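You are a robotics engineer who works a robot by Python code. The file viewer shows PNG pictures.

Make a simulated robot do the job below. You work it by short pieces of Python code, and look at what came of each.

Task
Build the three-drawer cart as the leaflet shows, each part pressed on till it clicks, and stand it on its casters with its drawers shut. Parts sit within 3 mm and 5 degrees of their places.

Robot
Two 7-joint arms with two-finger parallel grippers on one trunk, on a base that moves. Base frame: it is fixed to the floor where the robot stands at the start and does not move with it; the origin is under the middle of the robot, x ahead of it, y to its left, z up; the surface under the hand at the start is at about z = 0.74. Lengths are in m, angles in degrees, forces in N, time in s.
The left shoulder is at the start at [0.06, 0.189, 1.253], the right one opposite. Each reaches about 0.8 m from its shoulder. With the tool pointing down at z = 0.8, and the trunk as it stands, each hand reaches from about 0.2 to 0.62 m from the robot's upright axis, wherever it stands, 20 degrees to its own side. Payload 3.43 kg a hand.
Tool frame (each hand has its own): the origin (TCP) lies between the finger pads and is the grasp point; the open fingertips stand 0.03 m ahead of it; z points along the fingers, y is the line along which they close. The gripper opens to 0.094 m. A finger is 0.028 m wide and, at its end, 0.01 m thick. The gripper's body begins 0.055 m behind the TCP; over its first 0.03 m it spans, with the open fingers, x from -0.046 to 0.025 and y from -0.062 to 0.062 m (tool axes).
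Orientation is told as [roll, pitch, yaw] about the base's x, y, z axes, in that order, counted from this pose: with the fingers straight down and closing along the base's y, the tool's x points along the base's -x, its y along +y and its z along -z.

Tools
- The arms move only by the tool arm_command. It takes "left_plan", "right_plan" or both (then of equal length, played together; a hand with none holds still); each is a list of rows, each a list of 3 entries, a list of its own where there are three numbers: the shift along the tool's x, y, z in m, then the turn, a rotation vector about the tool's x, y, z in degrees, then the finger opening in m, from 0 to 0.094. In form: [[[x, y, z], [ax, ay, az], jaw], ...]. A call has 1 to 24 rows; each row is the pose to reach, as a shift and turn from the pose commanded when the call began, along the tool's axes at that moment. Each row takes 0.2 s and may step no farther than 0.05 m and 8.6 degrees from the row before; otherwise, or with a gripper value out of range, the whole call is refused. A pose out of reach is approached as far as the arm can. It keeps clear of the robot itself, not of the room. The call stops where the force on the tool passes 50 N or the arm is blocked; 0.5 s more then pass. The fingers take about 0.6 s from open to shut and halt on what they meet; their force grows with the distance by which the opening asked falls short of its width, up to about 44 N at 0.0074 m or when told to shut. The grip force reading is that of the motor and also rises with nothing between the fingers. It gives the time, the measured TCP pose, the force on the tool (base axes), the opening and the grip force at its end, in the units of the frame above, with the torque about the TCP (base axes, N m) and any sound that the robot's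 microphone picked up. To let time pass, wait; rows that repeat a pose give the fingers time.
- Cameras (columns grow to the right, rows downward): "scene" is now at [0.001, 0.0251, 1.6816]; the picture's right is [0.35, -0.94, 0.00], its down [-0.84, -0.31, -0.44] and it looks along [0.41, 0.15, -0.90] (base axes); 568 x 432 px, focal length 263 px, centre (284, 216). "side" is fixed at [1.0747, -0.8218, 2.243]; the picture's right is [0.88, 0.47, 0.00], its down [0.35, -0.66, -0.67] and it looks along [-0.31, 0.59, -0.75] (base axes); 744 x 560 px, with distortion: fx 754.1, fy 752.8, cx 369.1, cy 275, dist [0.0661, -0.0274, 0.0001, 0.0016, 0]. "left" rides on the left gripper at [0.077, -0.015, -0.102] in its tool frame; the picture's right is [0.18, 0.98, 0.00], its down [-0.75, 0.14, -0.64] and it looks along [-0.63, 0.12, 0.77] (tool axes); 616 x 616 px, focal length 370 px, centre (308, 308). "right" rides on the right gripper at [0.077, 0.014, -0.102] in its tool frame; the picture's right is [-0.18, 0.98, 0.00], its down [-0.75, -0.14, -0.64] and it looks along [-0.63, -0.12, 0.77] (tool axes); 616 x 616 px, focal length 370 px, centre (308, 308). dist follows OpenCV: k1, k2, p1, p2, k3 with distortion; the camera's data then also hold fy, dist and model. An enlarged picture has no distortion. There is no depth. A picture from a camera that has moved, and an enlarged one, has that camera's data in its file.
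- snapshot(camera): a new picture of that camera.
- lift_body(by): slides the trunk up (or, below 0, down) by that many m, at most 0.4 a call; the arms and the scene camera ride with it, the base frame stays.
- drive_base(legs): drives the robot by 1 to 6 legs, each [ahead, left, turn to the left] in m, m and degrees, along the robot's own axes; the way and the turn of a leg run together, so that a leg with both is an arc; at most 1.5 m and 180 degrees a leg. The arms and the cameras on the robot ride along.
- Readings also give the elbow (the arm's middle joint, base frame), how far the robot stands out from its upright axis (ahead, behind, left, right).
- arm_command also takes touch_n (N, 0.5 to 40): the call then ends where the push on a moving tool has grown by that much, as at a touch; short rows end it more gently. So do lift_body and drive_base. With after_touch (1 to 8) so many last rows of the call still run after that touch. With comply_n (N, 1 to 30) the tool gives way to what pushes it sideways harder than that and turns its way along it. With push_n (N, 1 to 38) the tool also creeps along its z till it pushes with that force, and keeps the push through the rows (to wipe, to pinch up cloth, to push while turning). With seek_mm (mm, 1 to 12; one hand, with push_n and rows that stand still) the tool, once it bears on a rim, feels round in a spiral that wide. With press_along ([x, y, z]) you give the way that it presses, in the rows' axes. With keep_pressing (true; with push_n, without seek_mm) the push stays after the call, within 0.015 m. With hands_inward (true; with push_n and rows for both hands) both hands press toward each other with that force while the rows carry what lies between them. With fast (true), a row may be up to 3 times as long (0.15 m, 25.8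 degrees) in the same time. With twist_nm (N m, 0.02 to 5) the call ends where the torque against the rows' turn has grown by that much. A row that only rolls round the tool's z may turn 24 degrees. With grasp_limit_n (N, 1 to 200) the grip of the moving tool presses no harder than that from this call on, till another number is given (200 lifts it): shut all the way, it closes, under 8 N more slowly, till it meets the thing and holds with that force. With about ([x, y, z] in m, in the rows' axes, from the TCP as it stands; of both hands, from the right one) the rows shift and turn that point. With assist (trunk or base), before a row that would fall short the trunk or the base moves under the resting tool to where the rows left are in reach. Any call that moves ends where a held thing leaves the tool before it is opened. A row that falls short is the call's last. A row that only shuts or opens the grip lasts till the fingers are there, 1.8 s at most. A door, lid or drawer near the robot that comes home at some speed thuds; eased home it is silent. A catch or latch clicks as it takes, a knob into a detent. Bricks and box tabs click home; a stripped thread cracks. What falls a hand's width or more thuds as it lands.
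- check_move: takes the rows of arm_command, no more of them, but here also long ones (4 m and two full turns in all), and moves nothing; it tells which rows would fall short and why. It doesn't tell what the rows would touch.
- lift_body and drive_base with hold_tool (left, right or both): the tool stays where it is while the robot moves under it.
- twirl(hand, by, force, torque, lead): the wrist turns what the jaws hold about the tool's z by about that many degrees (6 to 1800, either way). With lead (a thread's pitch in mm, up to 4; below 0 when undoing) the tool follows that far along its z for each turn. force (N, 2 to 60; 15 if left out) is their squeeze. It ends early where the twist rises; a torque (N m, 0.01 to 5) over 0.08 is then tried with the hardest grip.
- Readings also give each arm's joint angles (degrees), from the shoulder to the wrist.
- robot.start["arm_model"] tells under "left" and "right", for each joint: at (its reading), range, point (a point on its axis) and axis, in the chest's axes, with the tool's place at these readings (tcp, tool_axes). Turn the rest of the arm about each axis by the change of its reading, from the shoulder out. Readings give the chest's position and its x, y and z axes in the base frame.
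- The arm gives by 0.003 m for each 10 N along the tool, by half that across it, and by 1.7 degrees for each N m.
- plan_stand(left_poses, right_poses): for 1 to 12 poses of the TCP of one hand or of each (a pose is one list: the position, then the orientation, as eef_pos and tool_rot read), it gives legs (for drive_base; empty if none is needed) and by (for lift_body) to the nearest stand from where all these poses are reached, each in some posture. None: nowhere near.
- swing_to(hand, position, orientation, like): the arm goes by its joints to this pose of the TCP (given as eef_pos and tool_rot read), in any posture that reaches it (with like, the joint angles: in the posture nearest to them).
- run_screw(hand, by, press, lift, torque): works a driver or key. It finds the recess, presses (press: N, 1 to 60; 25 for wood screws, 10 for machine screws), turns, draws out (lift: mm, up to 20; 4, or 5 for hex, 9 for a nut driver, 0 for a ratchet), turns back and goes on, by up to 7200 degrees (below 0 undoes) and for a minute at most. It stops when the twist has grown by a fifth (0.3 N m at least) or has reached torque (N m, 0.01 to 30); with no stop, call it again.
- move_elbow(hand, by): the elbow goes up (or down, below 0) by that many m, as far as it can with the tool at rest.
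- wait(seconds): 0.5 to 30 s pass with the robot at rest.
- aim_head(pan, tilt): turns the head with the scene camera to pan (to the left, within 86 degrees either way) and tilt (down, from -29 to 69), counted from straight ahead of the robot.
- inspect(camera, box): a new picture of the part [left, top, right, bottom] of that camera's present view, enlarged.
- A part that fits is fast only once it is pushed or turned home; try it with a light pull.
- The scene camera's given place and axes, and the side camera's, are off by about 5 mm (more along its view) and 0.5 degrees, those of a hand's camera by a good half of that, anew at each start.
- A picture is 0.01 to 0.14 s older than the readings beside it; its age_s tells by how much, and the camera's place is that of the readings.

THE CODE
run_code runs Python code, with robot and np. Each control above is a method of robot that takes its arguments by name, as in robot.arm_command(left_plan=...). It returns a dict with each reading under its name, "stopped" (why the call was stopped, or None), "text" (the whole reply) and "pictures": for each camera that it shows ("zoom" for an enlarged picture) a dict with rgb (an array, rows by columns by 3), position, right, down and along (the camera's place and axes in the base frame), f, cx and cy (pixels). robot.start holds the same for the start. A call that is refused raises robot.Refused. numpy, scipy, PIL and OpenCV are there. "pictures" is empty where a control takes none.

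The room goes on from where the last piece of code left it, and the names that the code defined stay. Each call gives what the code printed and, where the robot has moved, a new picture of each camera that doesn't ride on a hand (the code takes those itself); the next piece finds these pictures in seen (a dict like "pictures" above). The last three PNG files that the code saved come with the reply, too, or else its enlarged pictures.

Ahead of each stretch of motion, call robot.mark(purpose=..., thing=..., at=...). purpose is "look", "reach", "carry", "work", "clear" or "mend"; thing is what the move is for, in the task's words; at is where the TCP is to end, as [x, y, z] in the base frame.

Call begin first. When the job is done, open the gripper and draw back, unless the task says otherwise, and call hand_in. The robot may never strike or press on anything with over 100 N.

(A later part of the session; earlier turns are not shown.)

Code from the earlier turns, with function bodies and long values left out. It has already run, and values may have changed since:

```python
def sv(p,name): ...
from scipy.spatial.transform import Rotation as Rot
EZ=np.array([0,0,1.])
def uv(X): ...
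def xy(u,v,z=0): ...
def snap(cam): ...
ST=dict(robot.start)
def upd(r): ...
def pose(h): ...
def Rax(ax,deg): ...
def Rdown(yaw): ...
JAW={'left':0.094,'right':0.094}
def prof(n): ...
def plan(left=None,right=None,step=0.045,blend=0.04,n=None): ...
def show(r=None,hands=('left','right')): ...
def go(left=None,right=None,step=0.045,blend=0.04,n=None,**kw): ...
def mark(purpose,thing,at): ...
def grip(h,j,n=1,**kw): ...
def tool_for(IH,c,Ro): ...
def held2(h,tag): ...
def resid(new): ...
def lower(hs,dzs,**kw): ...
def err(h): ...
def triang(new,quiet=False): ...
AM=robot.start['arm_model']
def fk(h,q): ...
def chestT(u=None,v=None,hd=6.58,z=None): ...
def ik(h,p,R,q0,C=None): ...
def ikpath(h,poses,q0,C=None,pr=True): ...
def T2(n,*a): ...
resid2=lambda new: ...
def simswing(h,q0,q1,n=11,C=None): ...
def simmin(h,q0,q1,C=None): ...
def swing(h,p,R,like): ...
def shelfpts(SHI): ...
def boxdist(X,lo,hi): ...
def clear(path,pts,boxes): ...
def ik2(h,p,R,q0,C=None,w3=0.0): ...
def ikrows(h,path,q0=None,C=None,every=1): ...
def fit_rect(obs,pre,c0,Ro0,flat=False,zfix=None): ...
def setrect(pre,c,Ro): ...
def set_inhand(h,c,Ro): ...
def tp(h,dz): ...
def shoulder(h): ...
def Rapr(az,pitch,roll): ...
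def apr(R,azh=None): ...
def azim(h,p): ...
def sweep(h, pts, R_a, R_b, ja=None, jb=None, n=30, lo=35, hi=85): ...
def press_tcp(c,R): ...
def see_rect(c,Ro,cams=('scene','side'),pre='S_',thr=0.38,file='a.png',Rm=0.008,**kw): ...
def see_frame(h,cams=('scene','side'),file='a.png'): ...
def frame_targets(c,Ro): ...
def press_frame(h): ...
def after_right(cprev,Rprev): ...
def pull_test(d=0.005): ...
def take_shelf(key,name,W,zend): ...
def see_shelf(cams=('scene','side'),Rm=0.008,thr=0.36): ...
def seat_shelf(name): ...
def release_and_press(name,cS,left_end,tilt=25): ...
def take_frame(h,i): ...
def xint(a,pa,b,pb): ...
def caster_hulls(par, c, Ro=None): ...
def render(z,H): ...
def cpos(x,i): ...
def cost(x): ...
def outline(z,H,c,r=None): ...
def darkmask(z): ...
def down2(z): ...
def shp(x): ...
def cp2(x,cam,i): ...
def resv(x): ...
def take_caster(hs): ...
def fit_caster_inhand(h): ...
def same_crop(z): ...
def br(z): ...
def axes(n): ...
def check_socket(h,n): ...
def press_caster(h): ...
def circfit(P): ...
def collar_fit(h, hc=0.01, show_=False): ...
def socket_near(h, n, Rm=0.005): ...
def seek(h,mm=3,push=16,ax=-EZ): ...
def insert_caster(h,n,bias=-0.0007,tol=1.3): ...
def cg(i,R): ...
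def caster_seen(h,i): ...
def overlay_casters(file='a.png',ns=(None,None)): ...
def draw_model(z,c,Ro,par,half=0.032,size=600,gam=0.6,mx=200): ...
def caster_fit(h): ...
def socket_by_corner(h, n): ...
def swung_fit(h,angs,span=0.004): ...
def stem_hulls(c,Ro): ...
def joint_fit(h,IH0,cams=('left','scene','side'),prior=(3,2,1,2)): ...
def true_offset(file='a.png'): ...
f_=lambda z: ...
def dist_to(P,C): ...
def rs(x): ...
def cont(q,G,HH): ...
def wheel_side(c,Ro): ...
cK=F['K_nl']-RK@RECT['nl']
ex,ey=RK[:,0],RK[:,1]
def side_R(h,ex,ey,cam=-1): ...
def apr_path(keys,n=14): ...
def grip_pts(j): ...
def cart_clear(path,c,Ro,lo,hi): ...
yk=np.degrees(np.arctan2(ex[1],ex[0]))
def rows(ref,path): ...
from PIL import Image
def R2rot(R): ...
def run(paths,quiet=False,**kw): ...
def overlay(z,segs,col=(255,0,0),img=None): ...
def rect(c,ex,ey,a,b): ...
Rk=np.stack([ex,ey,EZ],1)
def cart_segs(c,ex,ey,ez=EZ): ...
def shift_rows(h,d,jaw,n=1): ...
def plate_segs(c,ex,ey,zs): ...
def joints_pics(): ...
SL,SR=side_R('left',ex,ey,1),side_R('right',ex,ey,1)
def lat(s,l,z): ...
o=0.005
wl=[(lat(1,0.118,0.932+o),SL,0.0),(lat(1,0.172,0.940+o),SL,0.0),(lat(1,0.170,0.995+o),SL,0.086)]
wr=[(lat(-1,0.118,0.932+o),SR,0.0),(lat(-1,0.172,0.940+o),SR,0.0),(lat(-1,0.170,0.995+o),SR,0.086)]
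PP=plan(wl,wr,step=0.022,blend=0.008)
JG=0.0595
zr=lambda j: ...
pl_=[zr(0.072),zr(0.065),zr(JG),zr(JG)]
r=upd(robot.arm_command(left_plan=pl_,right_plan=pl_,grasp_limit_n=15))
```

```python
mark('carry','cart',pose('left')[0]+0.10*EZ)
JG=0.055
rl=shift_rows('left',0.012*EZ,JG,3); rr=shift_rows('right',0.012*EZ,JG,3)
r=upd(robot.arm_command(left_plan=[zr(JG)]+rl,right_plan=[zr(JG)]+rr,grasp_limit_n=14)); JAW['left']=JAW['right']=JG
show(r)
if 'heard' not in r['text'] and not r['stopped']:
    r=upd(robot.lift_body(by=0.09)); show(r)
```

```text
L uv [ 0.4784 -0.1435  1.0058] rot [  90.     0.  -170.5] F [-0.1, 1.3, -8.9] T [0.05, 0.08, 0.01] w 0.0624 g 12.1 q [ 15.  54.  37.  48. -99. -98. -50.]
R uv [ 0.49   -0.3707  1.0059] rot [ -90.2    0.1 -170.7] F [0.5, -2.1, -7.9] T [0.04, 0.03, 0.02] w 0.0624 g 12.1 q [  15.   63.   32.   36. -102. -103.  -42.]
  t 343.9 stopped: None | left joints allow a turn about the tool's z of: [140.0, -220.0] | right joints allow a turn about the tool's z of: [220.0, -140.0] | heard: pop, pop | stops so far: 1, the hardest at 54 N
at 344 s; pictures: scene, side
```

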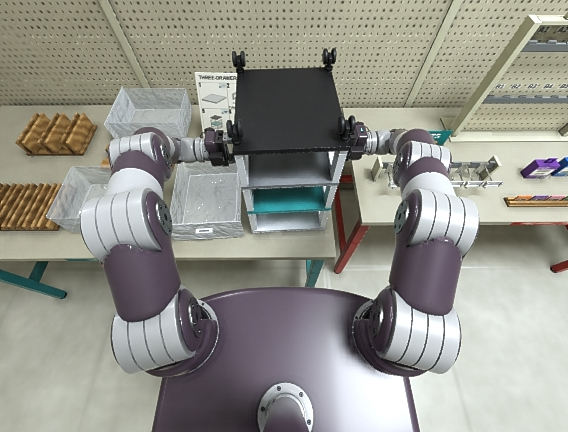

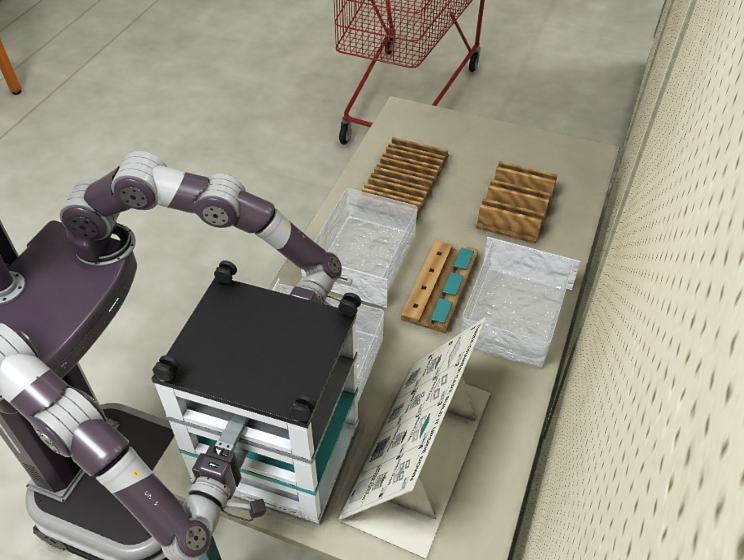

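```python
mark('mend','side frames',lat(1,0.113,0.912))
rl=shift_rows('left',-0.012*EZ,JG,3); rr=shift_rows('right',-0.012*EZ,JG,3)
r=upd(robot.arm_command(left_plan=rl+[rl[-1][:2]+[0.085]],right_plan=rr+[rr[-1][:2]+[0.085]]))
JAW['left']=JAW['right']=0.085; show(r)
wl=[(lat(1,0.170,0.995),SL,0.085),(lat(1,0.170,0.932),SL,0.0)]; wr=[(lat(-1,0.170,0.995),SR,0.085),(lat(-1,0.170,0.932),SR,0.0)]
PP=plan(wl,wr,step=0.022,blend=0.008)
r=robot.check_move(**{h+'_plan':rows(pose(h),PP[h]) for h in PP}); print(len(PP['left']),r['text'])
if r['text'].startswith('every row') and min(ST['left_width'],ST['right_width'])>0.08:
    r=run(PP,grasp_limit_n=200)
    if not r.get('bad') and max(ST['left_width'],ST['right_width'])<0.02:
        r=go([(lat(1,0.113,0.926),SL,0.0)],[(lat(-1,0.113,0.926),SR,0.0)],step=0.025)
        if not r.get('bad'):
            rl=shift_rows('left',-(pose('left')[0][2]-0.9065)*EZ,0.0,7); rr=shift_rows('right',-(pose('right')[0][2]-0.9065)*EZ,0.0,7)
            r=upd(robot.arm_command(left_plan=rl,right_plan=rr,touch_n=22)); show(r)
```

```text
L uv [ 0.4771 -0.1428  0.9948] rot [  90.     0.1 -170.8] F [-0.1, -0.4, -0.1] T [0.02, 0.02, 0.0] w 0.0854 g 0.2 q [ 15.  56.  37.  47. -99. -98. -50.]
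R uv [ 0.4892 -0.3688  0.9948] rot [ -90.3    0.1 -170.3] F [-0.9, 0.1, -0.2] T [-0.04, 0.05, 0.02] w 0.0854 g 0.1 q [  15.   66.   31.   35. -102. -104.  -43.]
  t 345.7 stopped: None | left joints allow a turn about the tool's z of: [130.0, -220.0] | right joints allow a turn about the tool's z of: [220.0, -140.0] | stops so far: 1, the hardest at 54 N
8 every row is in reach
L uv [ 0.4754 -0.0875  0.9313] rot [  90.3   -0.1 -170.6] F [-0.8, 0.0, 0.3] T [-0.02, 0.0, 0.0] w 0.0 g 32.4 q [  21.   73.   29.   35. -103. -102.  -49.]
R uv [ 0.4921 -0.4282  0.9301] rot [ -89.8   -0.4 -171.4] F [-0.5, -0.2, 0.0] T [0.04, 0.0, -0.01] w 0.0 g 33.3 q [  21.   88.   16.   22. -104. -108.  -38.]
  t 347.8 stopped: None | left joints allow a turn about the tool's z of: [130.0, -220.0] | right joints allow a turn about the tool's z of: [210.0, -140.0] | stops so far: 1, the hardest at 54 N
L uv [ 0.4793 -0.1449  0.9276] rot [  89.9   -0.1 -171.2] F [0.2, -0.9, -0.9] T [0.02, 0.02, 0.01] w 0.0 g 33.0 q [  15.   70.   32.   38. -100.  -98.  -52.]
R uv [ 0.4874 -0.371   0.9271] rot [ -89.8    0.2 -170.9] F [0.9, -0.5, 1.0] T [0.0, -0.02, -0.01] w 0.0 g 33.5 q [  15.   80.   25.   27. -102. -103.  -44.]
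  t 349.2 stopped: None | left joints allow a turn about the tool's z of: [130.0, -230.0] | right joints allow a turn about the tool's z of: [220.0, -130.0] | stops so far: 1, the hardest at 54 N
L uv [ 0.4798 -0.1433  0.9125] rot [  89.9    0.1 -171.2] F [1.0, -1.6, 17.4] T [-0.02, 0.14, -0.02] w 0.0 g 32.9 q [  15.   76.   30.   35. -100.  -98.  -51.]
R uv [ 0.4886 -0.3714  0.9107] rot [ -90.     0.4 -170.4] F [0.7, 0.0, 17.0] T [-0.15, 0.23, 0.12] w 0.0 g 32.8 q [  14.   87.   20.   23. -102. -103.  -42.]
  t 351.0 stopped: None | left joints allow a turn about the tool's z of: [130.0, -230.0] | right joints allow a turn about the tool's z of: [220.0, -130.0] | heard: snap, snap | stops so far: 1, the hardest at 54 N
at 351 s; pictures: scene, side
```

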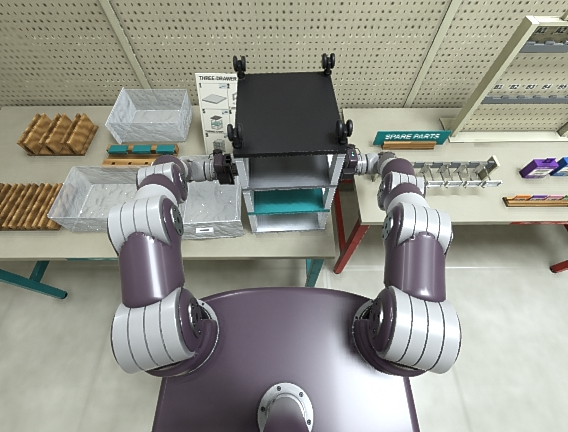

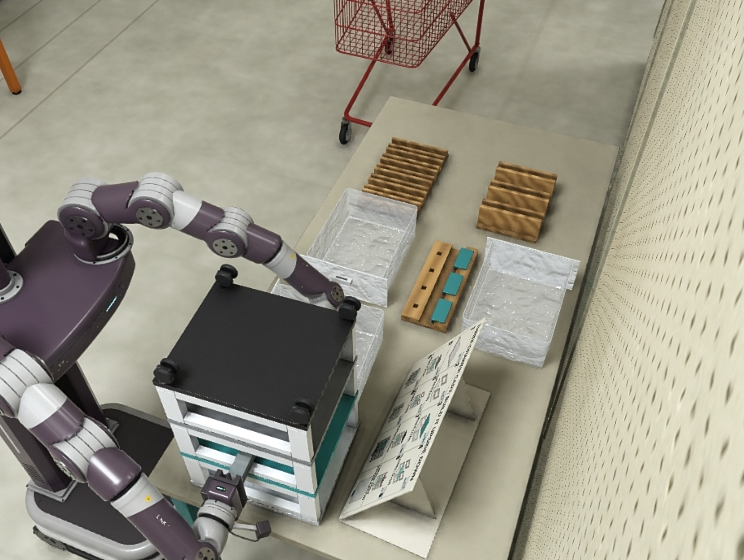

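```python
mark('reach','cart',lat(1,0.113,0.932))
def rr_(h,dzs,js):
    R=pose(h)[1]; return [[[float(x) for x in R.T@(dz*EZ)],[0,0,0],j] for dz,j in zip(dzs,js)]
JX=0.046
dz=[0.012,0.0245,0.0245,0.0245,0.0245]; js=[0.0,0.018,0.034,JX,JX]
r=upd(robot.arm_command(left_plan=rr_('left',dz,js),right_plan=rr_('right',dz,js))); JAW['left']=JAW['right']=JX
show(r)
Pl=snap('left'); Pr=snap('right')
Image.fromarray(np.hstack([Pl['rgb'],Pr['rgb']])).resize((1848,924),Image.LANCZOS).save('a_hands.png')
```

```text
L uv [ 0.4787 -0.1448  0.9329] rot [  89.9    0.1 -170.9] F [-1.1, -0.3, 6.4] T [-0.01, 0.08, -0.01] w 0.0384 g 0.2 q [  15.   69.   33.   39. -100.  -98.  -52.]
R uv [ 0.4882 -0.3695  0.9335] rot [ -90.1    0.5 -170.6] F [-0.5, 0.8, 2.5] T [0.1, 0.03, 0.0] w 0.0382 g 0.0 q [  15.   79.   26.   27. -102. -103.  -44.]
  t 356.9 stopped: None | left joints allow a turn about the tool's z of: [130.0, -230.0] | right joints allow a turn about the tool's z of: [220.0, -130.0] | stops so far: 1, the hardest at 54 N
at 357 s; pictures: scene, side, a_hands.png
```

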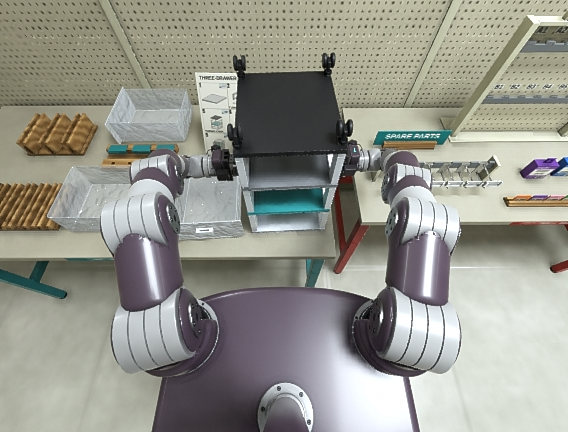

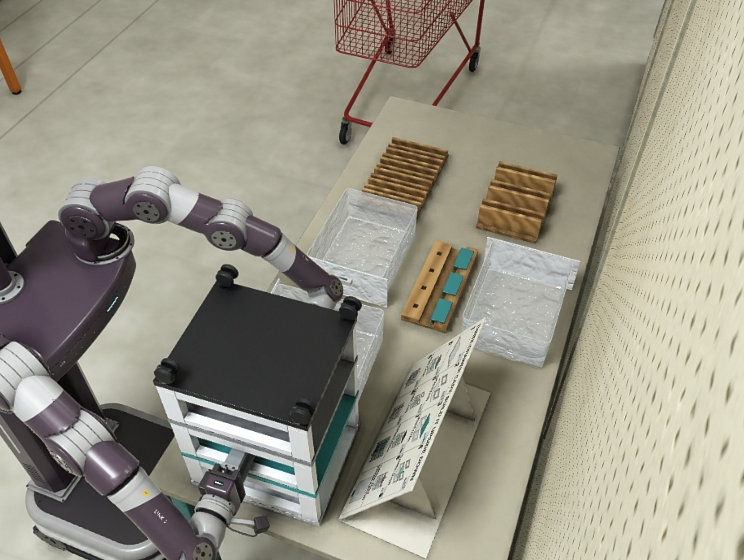

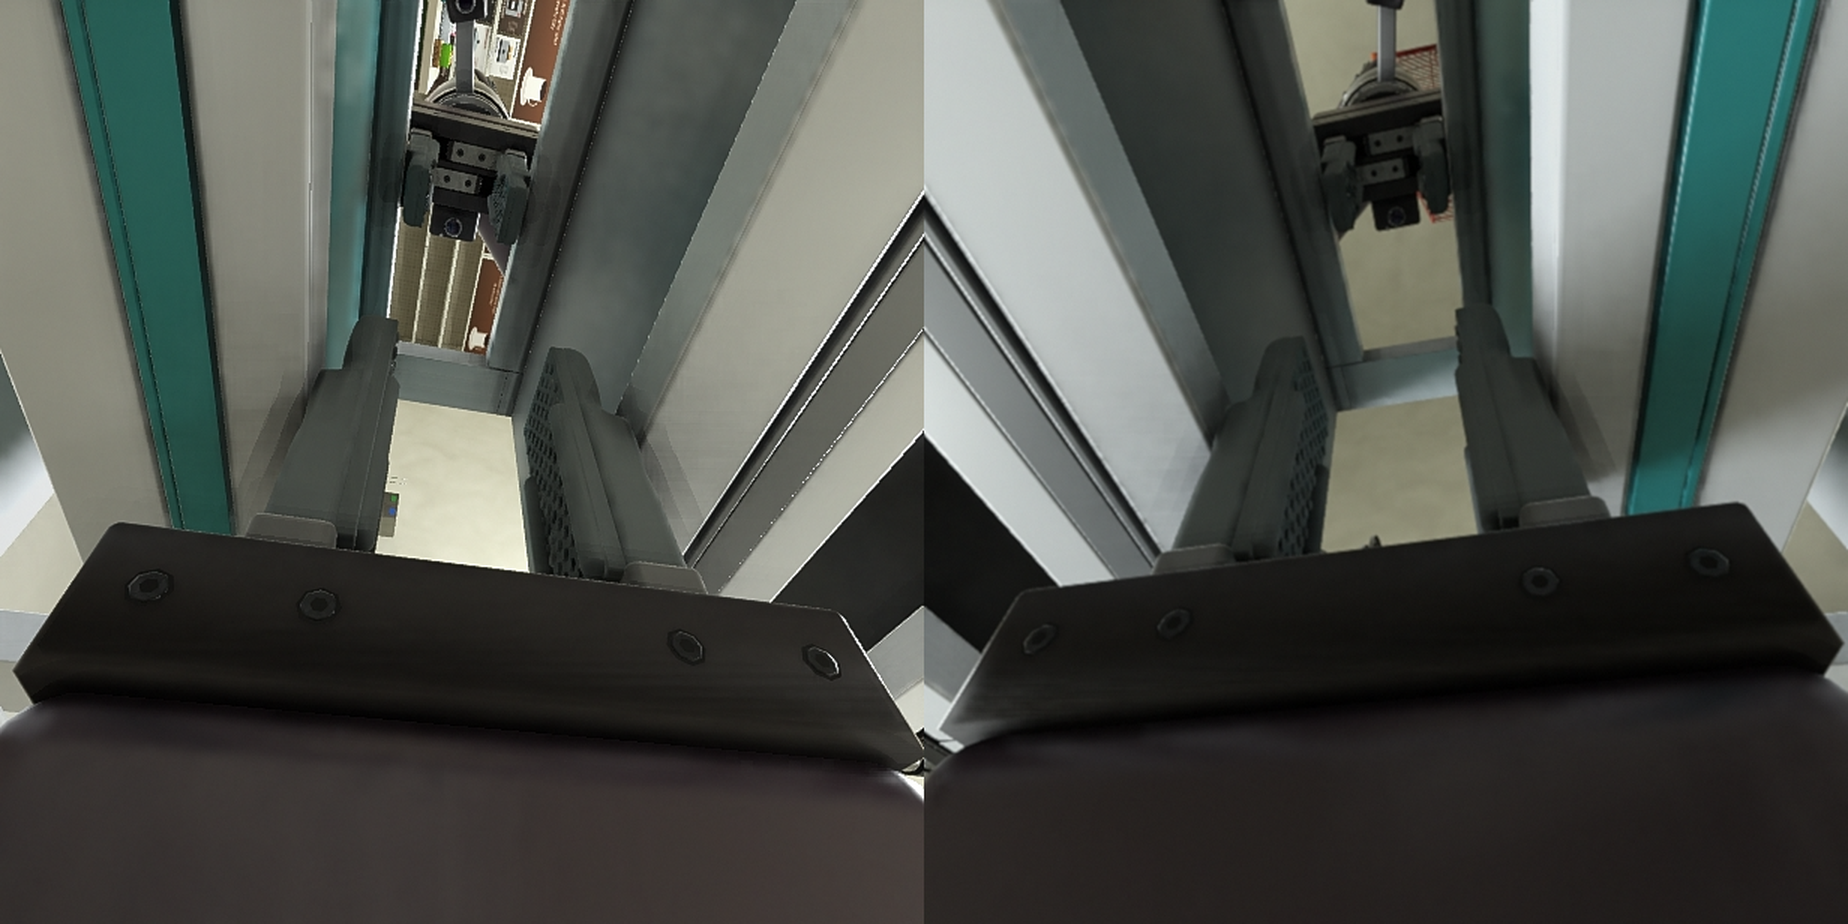

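```python
mark('carry','cart',pose('left')[0]+0.15*EZ)
JX=0.052
rl=shift_rows('left',0.0132*EZ,JX,5); rr=shift_rows('right',0.012*EZ,JX,5)
r=upd(robot.arm_command(left_plan=rl,right_plan=rr)); JAW['left']=JAW['right']=JX
show(r)
if 'heard' not in r['text'] and not r['stopped']:
    r=upd(robot.lift_body(by=0.14)); show(r)
```

```text
L uv [ 0.4785 -0.143   0.9416] rot [  90.1    0.1 -170.8] F [0.5, 0.3, -7.6] T [-0.16, 0.0, 0.0] w 0.0383 g 0.0 q [ 15.  67.  34.  40. -99. -98. -52.]
R uv [ 0.49   -0.3697  0.9421] rot [ -89.9    0.2 -170.4] F [-0.2, 0.1, -9.7] T [-0.18, 0.05, -0.02] w 0.0383 g 0.1 q [  15.   76.   27.   29. -102. -103.  -44.]
  t 358.9 stopped: None | left joints allow a turn about the tool's z of: [130.0, -230.0] | right joints allow a turn about the tool's z of: [220.0, -130.0] | stops so far: 1, the hardest at 54 N
L uv [ 0.4809 -0.1438  1.08  ] rot [  90.1    0.1 -170.9] F [-0.4, 0.0, -7.4] T [-0.16, 0.04, -0.03] w 0.0383 g 0.0 q [ 15.  66.  34.  42. -99. -98. -52.]
R uv [ 0.4901 -0.3699  1.0813] rot [ -89.9    0.3 -170.5] F [0.2, -0.3, -9.3] T [-0.07, -0.03, 0.04] w 0.0383 g 0.0 q [  15.   74.   29.   28. -102. -103.  -44.]
  t 361.3 stopped: None | stops so far: 1, the hardest at 54 N
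at 361 s; pictures: scene, side
```

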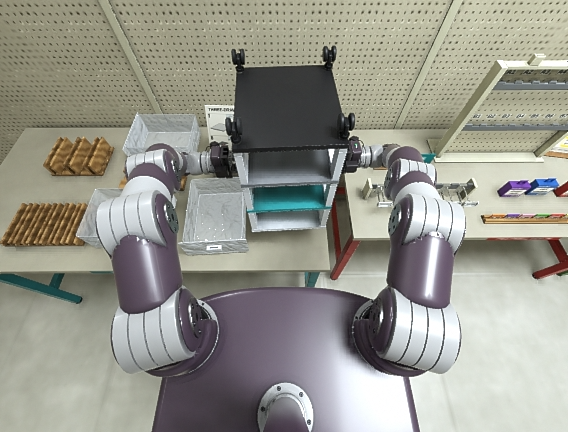

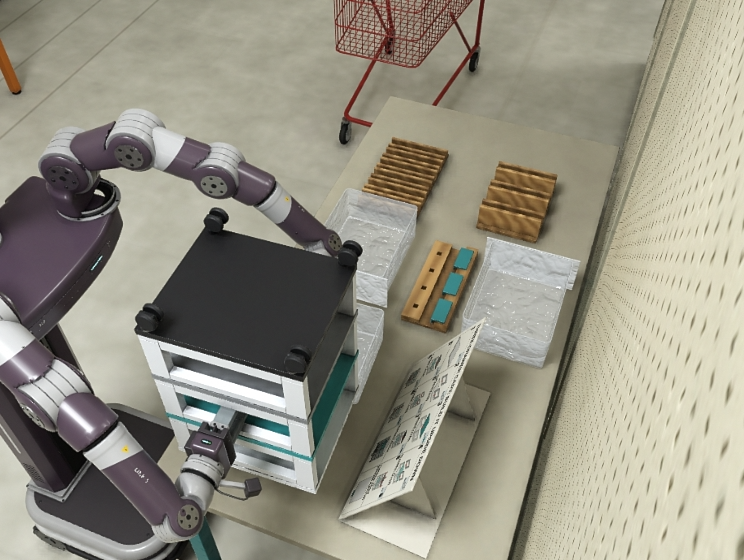

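```python
def roll_paths(a,d,n,ax=None):
    ax=ey if ax is None else ax; out={}
    for h in('left','right'):
        p,R=pose(h); out[h]=[(p+d*t,Rax(ax,a*t)@R,JX) for t in prof(n)]
    return out
Pl0=snap('left'); Pr0=snap('right')
PP=roll_paths(60,-0.025*ex+0.008*EZ,10)
r=robot.check_move(**{h+'_plan':rows(pose(h),PP[h]) for h in PP}); print(r['text'])
if r['text'].startswith('every row'):
    mark('carry','cart',PP['left'][-1][0]); r=run(PP)
    Pl=snap('left'); Pr=snap('right')
    Image.fromarray(np.vstack([np.hstack([Pl0['rgb'],Pr0['rgb']]),np.hstack([Pl['rgb'],Pr['rgb']])])).save('a_hands.png')
```

```text
every row is in reach
L uv [ 0.4564 -0.1453  1.0884] rot [  90.4  -60.7 -171.5] F [-2.7, 0.1, -5.9] T [-0.2, 0.01, -0.19] w 0.043 g 0.1 q [  15.   62.   30.   56. -101.  -97.    2.]
R uv [ 0.4649 -0.3709  1.0907] rot [ -90.   -60.4 -170.8] F [1.0, 0.6, -10.1] T [-0.28, 0.33, -0.2] w 0.0429 g 0.0 q [  16.   67.   28.   46. -104. -101.    8.]
  t 366.2 stopped: None | left joints allow a turn about the tool's z of: [190.0, -170.0] | right joints allow a turn about the tool's z of: [170.0, -190.0] | stops so far: 1, the hardest at 54 N
at 367 s; pictures: scene, side, a_hands.png
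```

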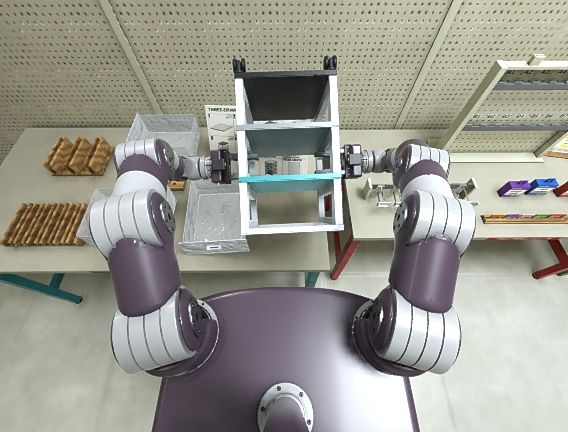

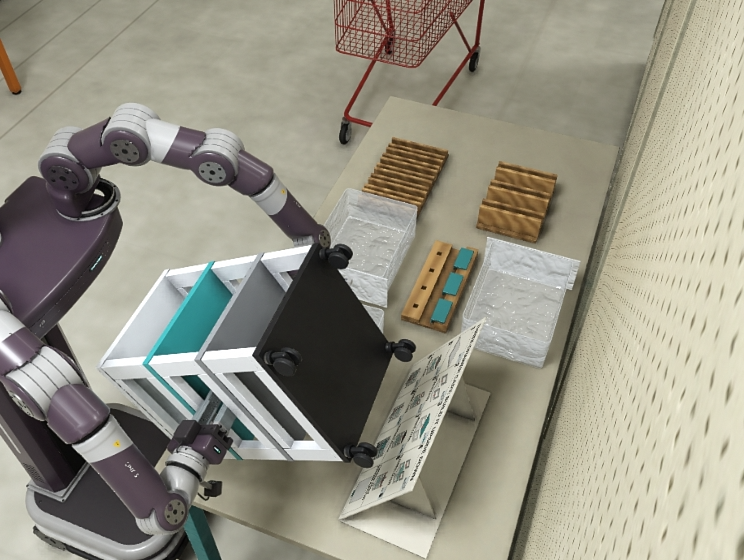

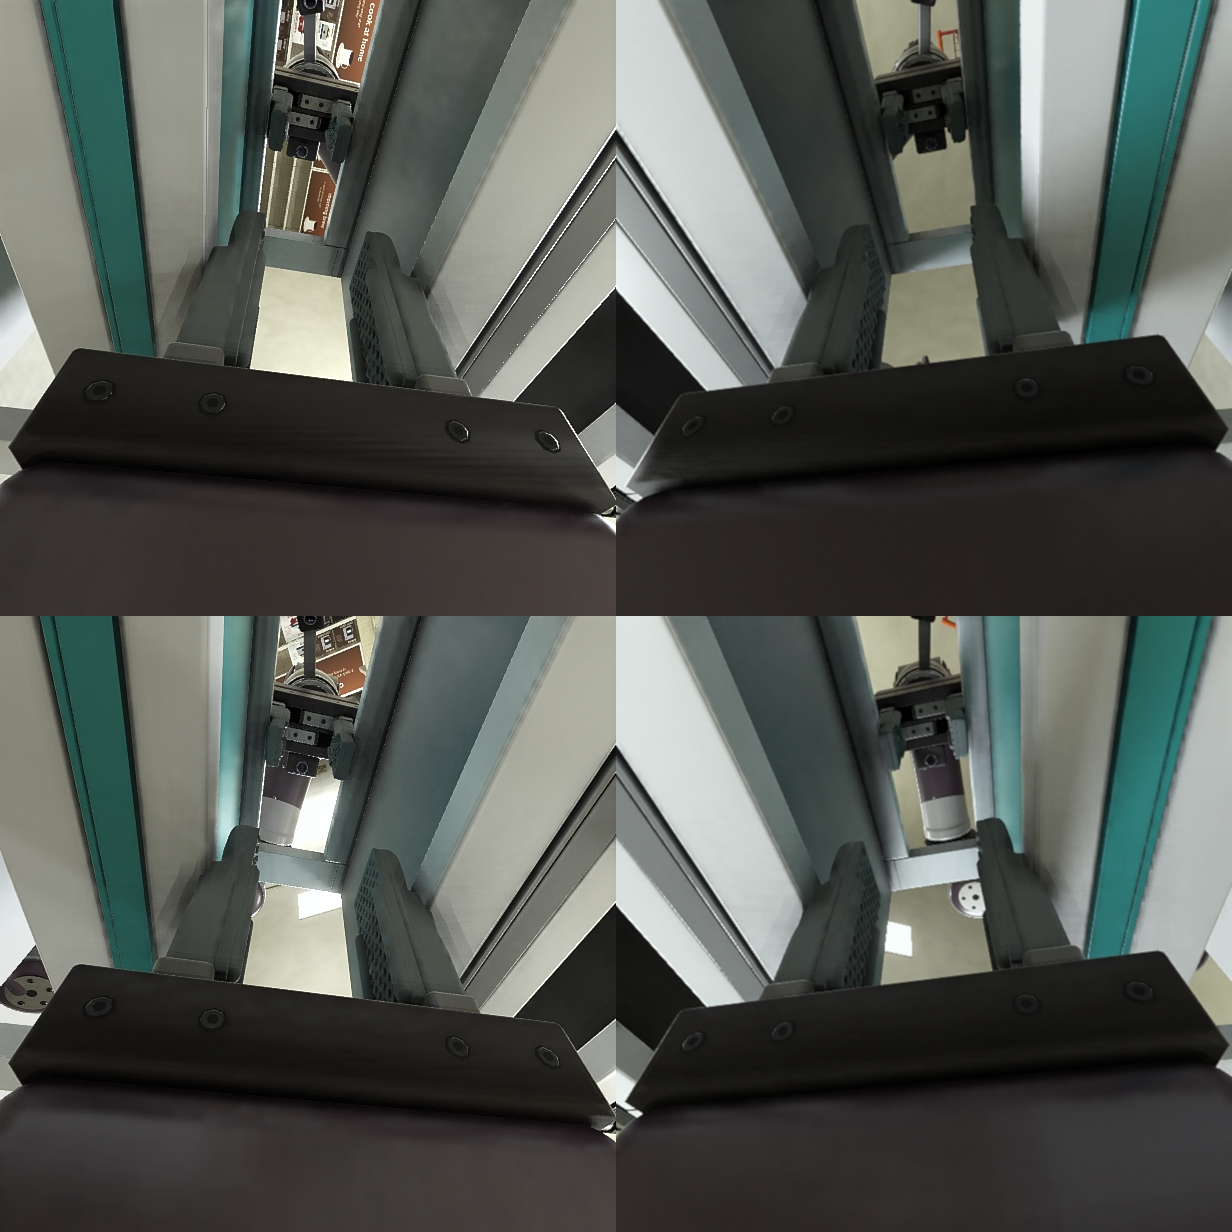

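```python
PP=roll_paths(120,0*ex,18)
r=robot.check_move(**{h+'_plan':rows(pose(h),PP[h]) for h in PP}); print(r['text'])
if r['text'].startswith('every row'):
    mark('carry','cart',PP['left'][-1][0]); r=run(PP)
    Pl=snap('left'); Pr=snap('right')
    Image.fromarray(np.hstack([Pl['rgb'],Pr['rgb']])).save('a_hands.png')
```

```text
every row is in reach
L uv [ 0.4546 -0.1441  1.0908] rot [-90.3   0.2   9. ] F [-4.2, 1.3, -8.4] T [0.06, -0.1, -0.46] w 0.0385 g 0.0 q [  16.   67.   17.   67. -101.  -96.  118.]
R uv [ 0.4647 -0.3704  1.0896] rot [89.9  0.   8.7] F [4.6, -1.9, -8.6] T [-0.14, -0.06, -0.34] w 0.0383 g 0.0 q [  16.   72.   14.   58. -105. -100.  124.]
  t 372.9 stopped: None | left joints allow a turn about the tool's z of: [310.0, -50.0] | right joints allow a turn about the tool's z of: [50.0, -310.0] | stops so far: 1, the hardest at 54 N
at 373 s; pictures: scene, side, a_hands.png
```

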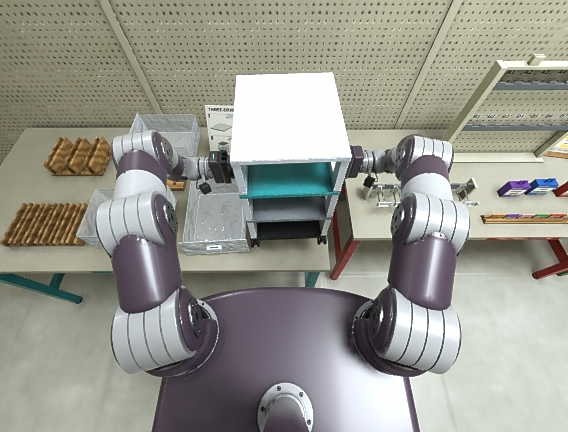

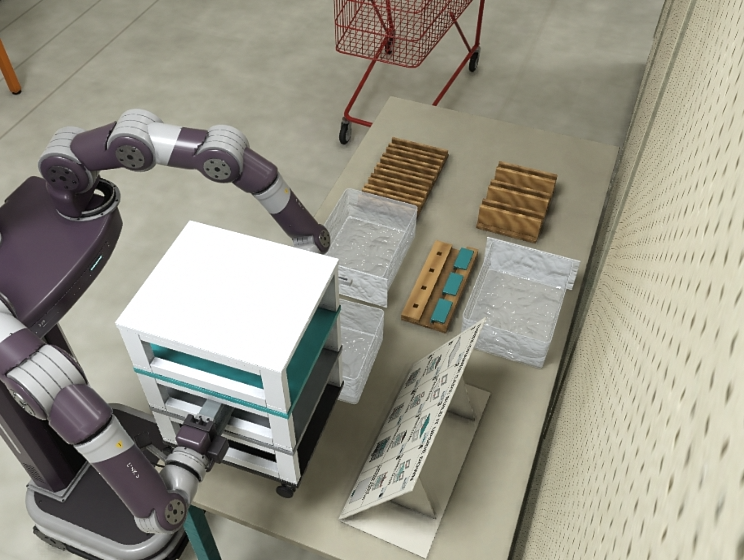

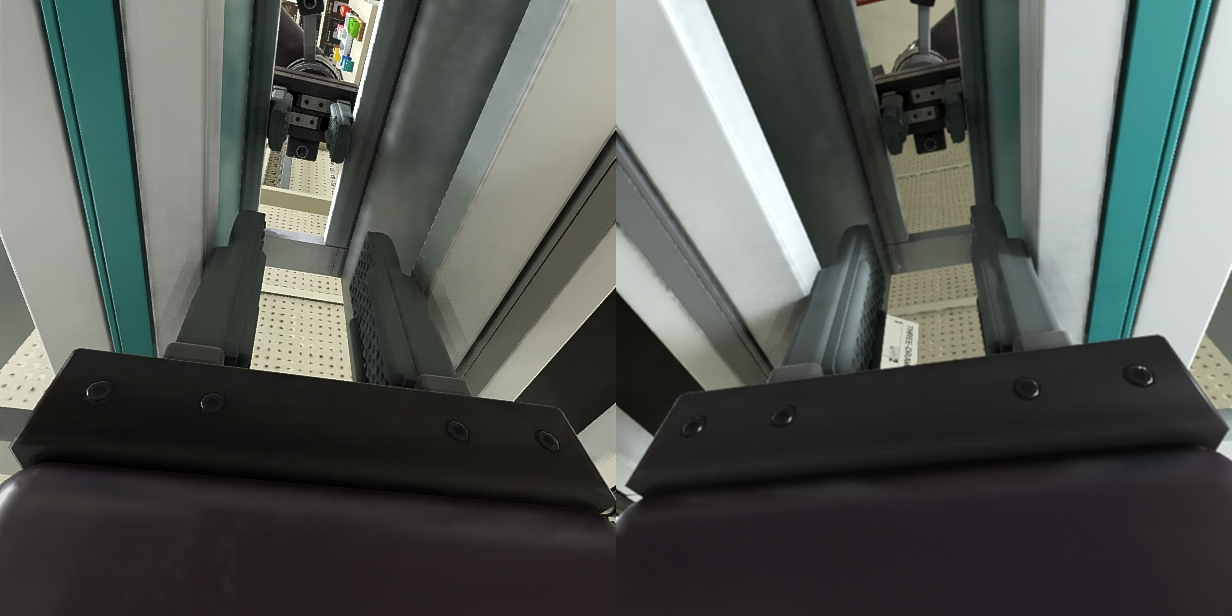

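```python
mark('carry','cart',np.r_[pose('left')[0][:2],0.99])
r=upd(robot.lift_body(by=-0.088)); show(r)
zl=(pose('left')[0][2]+pose('right')[0][2])/2; d=zl-0.9905+0.0025; print(zl,d)
if not r['stopped'] and 0.005<d<0.03:
    rl=shift_rows('left',-d*EZ-0.001*ex,JX,5); rr=shift_rows('right',-d*EZ+0.001*ex,JX,5)
    r=upd(robot.arm_command(left_plan=rl,right_plan=rr,touch_n=10)); show(r)
```

```text
L uv [ 0.4532 -0.144   1.0017] rot [-90.    0.1   9. ] F [-4.3, 0.8, -7.2] T [-0.02, -0.14, -0.55] w 0.0385 g 0.0 q [  16.   66.   18.   66. -101.  -96.  118.]
R uv [ 0.4638 -0.3706  1.0022] rot [89.9 -0.1  8.7] F [5.6, -2.2, -9.1] T [-0.17, 0.03, -0.45] w 0.0383 g 0.0 q [  16.   72.   14.   58. -105. -100.  124.]
  t 375.2 stopped: None | stops so far: 1, the hardest at 54 N
1.00195 0.01394999999999985
L uv [ 0.4539 -0.1442  0.9907] rot [-90.   -0.3   9.3] F [-2.2, 1.5, 2.3] T [0.17, -0.11, -0.42] w 0.0385 g 0.0 q [  16.   69.   18.   64. -101.  -96.  118.]
R uv [ 0.464  -0.3715  0.9907] rot [89.9 -0.3  9. ] F [4.3, -1.9, -4.3] T [-0.14, -0.02, -0.25] w 0.0383 g 0.0 q [  15.   75.   13.   56. -105. -100.  124.]
  t 376.7 stopped: None | left joints allow a turn about the tool's z of: [310.0, -50.0] | right joints allow a turn about the tool's z of: [50.0, -310.0] | stops so far: 1, the hardest at 54 N
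at 377 s; pictures: scene, side
```

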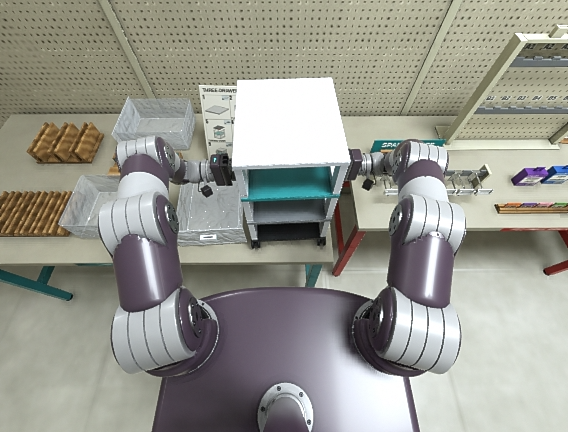

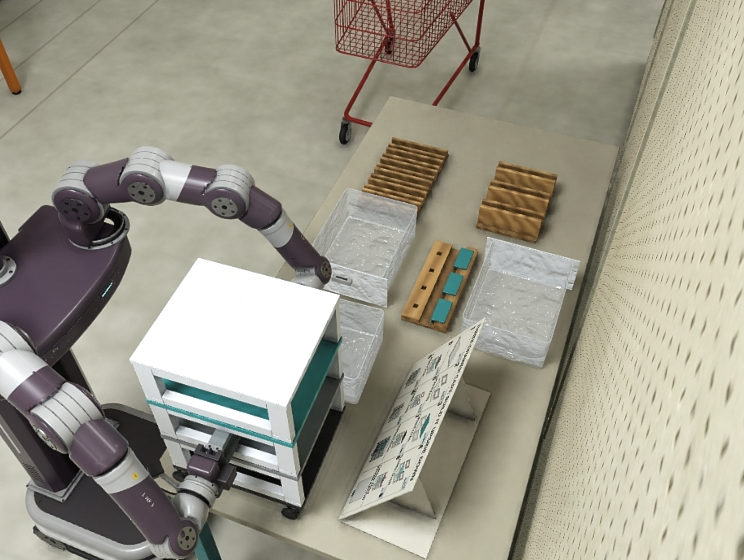

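```python
mark('carry','cart',pose('left')[0]-0.004*ex)
rl=shift_rows('left',-0.0048*ex+0.0005*EZ,JX,2); rr=shift_rows('right',-0.0035*ex-0.001*EZ,JX,2)
r=upd(robot.arm_command(left_plan=rl,right_plan=rr)); show(r)
F=np.array(ST['left_force'])+np.array(ST['right_force']); Tq=np.array(ST['left_ft_torque'])+np.array(ST['right_ft_torque'])
print('F',Rk.T@F,'T',Rk.T@Tq)
```

```text
L uv [ 0.4487 -0.144   0.9907] rot [-90.   -0.2   9.4] F [-0.6, 2.6, 2.0] T [0.09, -0.02, -0.27] w 0.0385 g 0.1 q [  16.   68.   19.   66. -101.  -96.  117.]
R uv [ 0.4617 -0.369   0.9892] rot [90.1 -0.4  9.3] F [0.6, -2.8, 2.1] T [-0.23, 0.03, -0.15] w 0.0383 g 0.2 q [  16.   75.   14.   56. -105. -101.  124.]
  t 377.9 stopped: None | left joints allow a turn about the tool's z of: [300.0, -50.0] | right joints allow a turn about the tool's z of: [50.0, -310.0] | stops so far: 1, the hardest at 54 N
F [-0.0319 -0.1974  4.1   ] T [-0.1366  0.0322 -0.42  ]
at 378 s; pictures: scene, side
```

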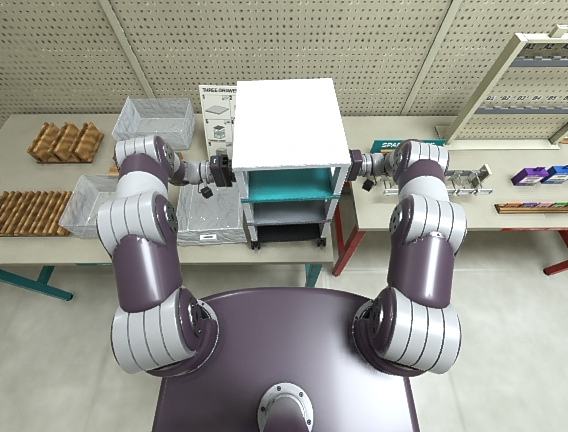

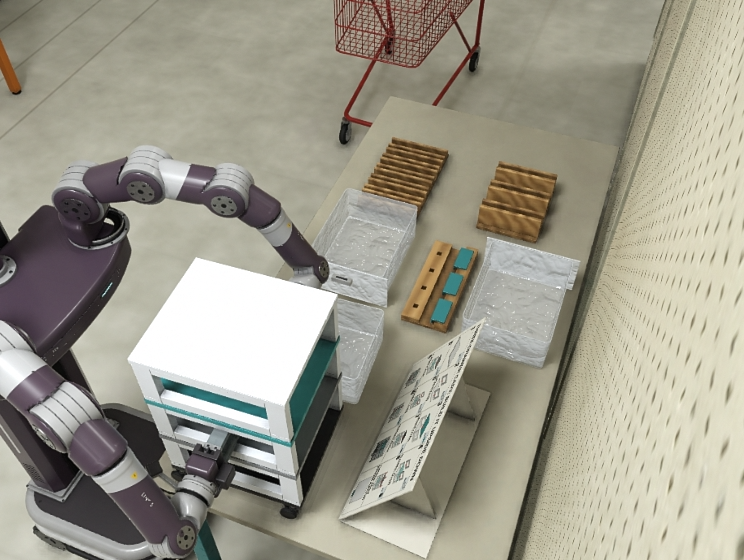

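```python
print(AM['left']['range'],AM['right']['range'])
cC=(pose('left')[0]+pose('right')[0])/2; cC[2]=0; print(uv(cC),ST['chest position'])
def latc(s,l,z,a=0): return cC+s*l*ey+a*ex+z*EZ
RL=pose('left')[1]; RR=pose('right')[1]
d1=xy(0.3218,0.0013,0.851); y1=9.76
RLf=Rdown(y1-90); RRf=Rdown(yk)
def slerp(A,B,t): return A@Rot.from_rotvec(Rot.from_matrix(A.T@B).as_rotvec()*t).as_matrix()
wl=[(latc(1,0.175,0.99),RL,0.012),(latc(1,0.245,0.97,-0.07),slerp(RL,RLf,0.5),0.03),(d1+0.05*EZ,RLf,0.045)]
wr=[(latc(-1,0.175,0.99),RR,0.012),(latc(-1,0.235,1.0,-0.09),slerp(RR,RRf,0.5),0.03),(latc(-1,0.24,1.0,-0.19),RRf,0.045)]
PP=plan(wl,wr,step=0.042,blend=0.02)
for h in PP:
    print(h,len(PP[h]),np.array(cart_clear(PP[h],cC,Rk,[-.145,-.125,.74],[.145,.125,1.184])))
    ikrows(h,PP[h],every=2)
r=robot.check_move(**{h+'_plan':rows(pose(h),PP[h]) for h in PP}); print(r['text'])
print([round(float((w[0]+grip_pts(w[2])@w[1].T)[:,2].min()),3) for w in PP['left']])
```

```text
[[-129.0, 129.0], [-18.0, 155.0], [-26.0, 95.0], [2.0, 147.0], [-164.0, 164.0], [-115.0, 55.0], [-172.0, 172.0]] [[-129.0, 129.0], [-18.0, 155.0], [-26.0, 95.0], [2.0, 147.0], [-164.0, 164.0], [-115.0, 55.0], [-172.0, 172.0]]
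[ 0.4552 -0.2565  0.    ] [-0.0373, -0.2574, 1.1815]
left 20 [0.    0.009 0.025 0.031 0.038 0.045 0.052 0.06  0.068 0.077 0.083 0.087 0.091 0.092 0.09  0.089 0.09  0.094 0.093 0.093]
0 [  17.   69.   19.   65. -103.  -97.  117.] 0.0
2 [  24.   71.   16.   60. -112. -100.  118.] 0.0
4 [  24.   68.   16.   59. -123.  -98.  111.] 0.0
6 [  24.   64.   17.   61. -133.  -94.  103.] 0.0
8 [  24.   57.   19.   65. -142.  -87.   95.] 0.0
10 [  23.   50.   22.   70. -150.  -77.   88.] 0.0
12 [  20.   43.   26.   77. -156.  -64.   82.] 0.0
14 [  18.   36.   31.   83. -161.  -49.   77.] 0.0
16 [  15.   55.  -12.  120. -164.  -27.   72.] 1.4
18 [  13.   54.  -12.  129. -164.   -9.   66.] 9.7
19 [  13.   55.  -12.  131. -164.   -7.   65.] 10.3
right 20 [0.    0.    0.021 0.028 0.034 0.04  0.046 0.052 0.058 0.065 0.07  0.071 0.072 0.072 0.074 0.069 0.063 0.058 0.054 0.053]
0 [  16.   76.   13.   55. -106. -101.  124.] 0.0
2 [  22.   78.   11.   51. -111. -104.  127.] 0.0
4 [  24.   67.   15.   61. -119.  -95.  123.] 0.0
6 [  26.   57.   18.   70. -126.  -86.  121.] 0.0
8 [  27.   47.   20.   78. -133.  -76.  121.] 0.0
10 [  26.   38.   22.   85. -138.  -66.  122.] 0.0
12 [  25.   29.   25.   94. -144.  -54.  125.] 0.0
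14 [  22.   21.   26.  103. -150.  -42.  131.] 0.0
16 [  17.   15.   27.  111. -161.  -31.  143.] 0.0
18 [  15.   33.  -12.  142. -164.  -16.  147.] 19.1
19 [  15.   33.  -12.  144. -164.  -14.  147.] 23.5
left hand would fall short: row 18, 19, 20 (row 18: joint 5 at its end (1 is at the shoulder); short by 0.012 m and 8.0 degrees; another posture of the arm reaches the last pose; with assist the robot looks for a place from which the rows are in reach)
right hand would fall short: row 18, 19, 20 (row 18: joint 5 at its end (1 is at the shoulder); short by 0.005 m and 2.0 degrees; another posture of the arm reaches the last pose; with assist the robot looks for a place from which the rows are in reach)
[0.928, 0.928, 0.928, 0.929, 0.931, 0.934, 0.938, 0.939, 0.934, 0.93, 0.924, 0.916, 0.907, 0.9, 0.893, 0.887, 0.881, 0.876, 0.872, 0.871]
at 380 s; pictures: scene, side
```

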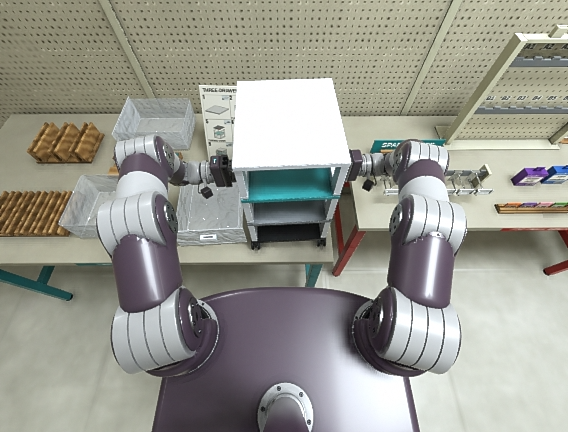

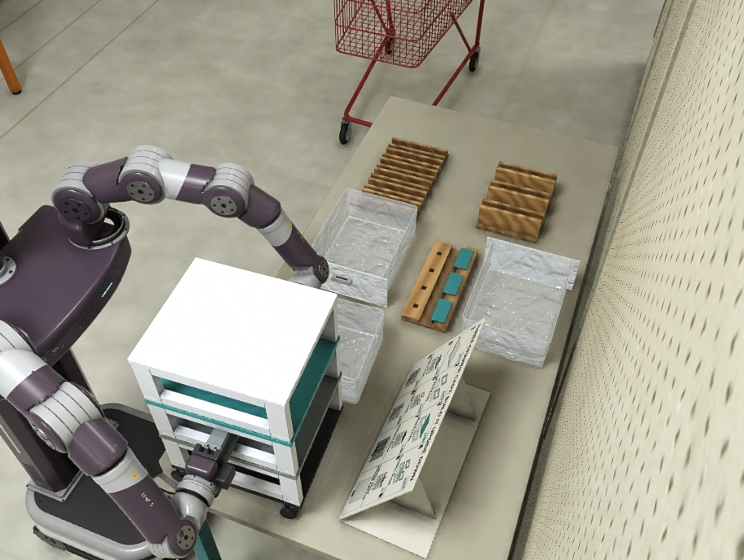

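```python
aL=apr(pose('left')[1]); aR=apr(pose('right')[1]); print(aL,aR)
def apr_wps(keys,n=6): return apr_path(keys,n)
def try_paths(kL,kR,step=0.047,blend=0.02,ik=True):
    wl=apr_wps(kL) if kL else None; wr=apr_wps(kR) if kR else None
    PP=plan(wl,wr,step=step,blend=blend)
    for h in PP:
        print(h,len(PP[h]),np.array(cart_clear(PP[h],cC,Rk,[-.145,-.125,.74],[.145,.125,1.184])))
        if ik: ikrows(h,PP[h],every=2)
    if len(next(iter(PP.values())))<=24:
        r=robot.check_move(**{h+'_plan':rows(pose(h),PP[h]) for h in PP}); print(r['text'])
    return PP
azL=azim('left',d1); pRk=xy(0.27,-0.50,1.0); azR=azim('right',pRk); print(azL,azR)
kL=[(pose('left')[0],aL,0.012),(latc(1,0.172,0.99),aL,0.012),(xy(0.46,-0.005,0.99),(-30,72,aL[2]+5),0.025),(xy(0.42,0.01,0.95),(azL,42,azL-(y1+90)+3),0.04),(d1+0.05*EZ,(azL,0,azL-(y1+90)),0.045)]
kR=[(pose('right')[0],aR,0.012),(latc(-1,0.172,0.99),aR,0.012),(xy(0.45,-0.50,1.0),(45,72,60),0.025),(xy(0.38,-0.51,1.0),(azR,45,25),0.04),(pRk,(azR,0,azR-yk),0.045)]
PP=try_paths(kL,kR)
```

```text
(np.float64(-80.6), np.float64(90.0), np.float64(-89.8)) (np.float64(99.30069812673864), np.float64(90.09999756306807), np.float64(89.59999939078419))
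17.950645528331272 -5.101678648699186
left 25 [0.    0.005 0.023 0.031 0.04  0.049 0.059 0.07  0.08  0.09  0.087 0.073 0.06  0.048 0.038 0.03  0.024 0.022 0.023 0.024 0.026 0.028 0.029 0.031 0.031]
0 [  17.   69.   19.   65. -103.  -97.  117.] 0.0
2 [  24.   68.   18.   65. -105.  -96.  117.] 0.0
4 [ 27.  59.  23.  75. -98. -87. 111.] 0.0
6 [ 29.  51.  28.  83. -89. -78. 105.] 0.0
8 [ 30.  45.  31.  91. -77. -71.  99.] 0.0
10 [ 28.  38.  35.  98. -62. -64.  93.] 0.0
12 [ 23.  32.  38. 105. -44. -56.  88.] 0.0
14 [ 17.  28.  39. 109. -25. -48.  84.] 0.0
16 [ 11.  26.  37. 110.  -6. -39.  81.] 0.0
18 [ 10.  26.  34. 111.   2. -25.  79.] 0.0
20 [ 11.  27.  31. 111.   1.  -9.  80.] 0.0
22 [ 11.  31.  28. 108.   1.   6.  81.] 0.0
24 [ 12.  33.  27. 107.   1.  13.  81.] 0.0
right 25 [0.    0.01  0.023 0.03  0.037 0.045 0.053 0.062 0.072 0.08  0.081 0.076 0.068 0.061 0.053 0.043 0.041 0.044 0.047 0.049 0.056 0.055 0.051 0.049 0.048]
0 [  17.   76.   13.   55. -106. -101.  124.] 0.0
2 [  23.   73.   14.   57. -108. -100.  120.] 0.0
4 [  27.   61.   22.   70. -102.  -89.  106.] 0.0
6 [ 29.  51.  28.  81. -92. -79.  92.] 0.0
8 [ 30.  41.  34.  90. -79. -70.  78.] 0.0
10 [ 28.  30.  40. 100. -62. -62.  63.] 0.0
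12 [ 23.  20.  44. 109. -41. -54.  49.] 0.0
14 [ 14.  12.  45. 116. -16. -44.  35.] 0.0
16 [  9.   8.  41. 120.   3. -30.  20.] 0.0
18 [ 10.   7.  36. 122.   3. -14.   9.] 0.0
20 [ 11.   4.  36. 120.  -6.   3.   7.] 0.0
22 [ 11.   6.  32. 119.  -0.  17.  -9.] 0.0
24 [ 11.   7.  31. 118.  -0.  23. -14.] 0.0
at 380 s; pictures: none, as the robot has not moved
```

```python
mark('clear','cart',latc(1,0.172,0.99))
rl=shift_rows('left',0.059*ey,0.012,3); rr=shift_rows('right',-0.059*ey,0.012,3)
r=upd(robot.arm_command(left_plan=[zr(0.018)]+rl,right_plan=[zr(0.018)]+rr)); JAW['left']=JAW['right']=0.012; show(r)
if not r['stopped'] and 'out of reach' not in r['text']:
    kL2=[(pose('left')[0],apr(pose('left')[1]),0.012)]+kL[2:]; kR2=[(pose('right')[0],apr(pose('right')[1]),0.012)]+kR[2:]
    print(kL2[0][1],kR2[0][1])
    PP=plan(apr_wps(kL2),apr_wps(kR2),step=0.047,blend=0.02)
    print(len(PP['left']),[min(cart_clear(PP[h],cC,Rk,[-.145,-.125,.74],[.145,.125,1.184])) for h in PP])
    r=robot.check_move(**{h+'_plan':rows(pose(h),PP[h]) for h in PP}); print(r['text'])
    if r['text'].startswith('every row'):
        mark('reach','drawer',PP['left'][-1][0]); r=run(PP)
        Pl=snap('left'); sv(Pl,'a_l.png')
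```

```text
L uv [ 0.4458 -0.0856  0.9887] rot [-90.   -0.1   9.8] F [0.0, 0.1, -1.1] T [-0.01, 0.01, 0.02] w 0.012 g 0.2 q [  23.   71.   17.   62. -107. -100.  119.]
R uv [ 0.4625 -0.4278  0.9867] rot [90.4 -0.2  9.4] F [-0.1, -0.7, 0.4] T [-0.04, -0.01, 0.0] w 0.0125 g 0.1 q [  22.   81.   10.   49. -109. -106.  128.]
  t 381.8 stopped: None | left joints allow a turn about the tool's z of: [310.0, -50.0] | right joints allow a turn about the tool's z of: [40.0, -310.0] | stops so far: 1, the hardest at 54 N
(np.float64(-80.2), np.float64(90.0), np.float64(-89.9)) (np.float64(99.40139628325028), np.float64(90.39999756302353), np.float64(89.7999951260619))
24 [np.float64(0.019), np.float64(0.019)]
every row is in reach
L uv [0.3193 0.0032 0.9014] rot [ 0.  -0.3 99.9] F [0.5, -0.2, 0.0] T [-0.01, 0.01, -0.02] w 0.0448 g 0.0 q [ 11.  37.  20. 112.  -2.  11.  84.]
R uv [ 0.2685 -0.5004  0.9994] rot [-0.1 -0.5  9. ] F [-0.5, 0.1, 0.4] T [0.01, -0.06, -0.02] w 0.045 g 0.1 q [ 12.   3.  38. 114.   0.  24. -15.]
  t 387.9 stopped: None | left joints allow a turn about the tool's z of: [250.0, -90.0] | right joints allow a turn about the tool's z of: [180.0, -150.0] | stops so far: 1, the hardest at 54 N
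at 388 s; pictures: scene, side, a_l.png
```

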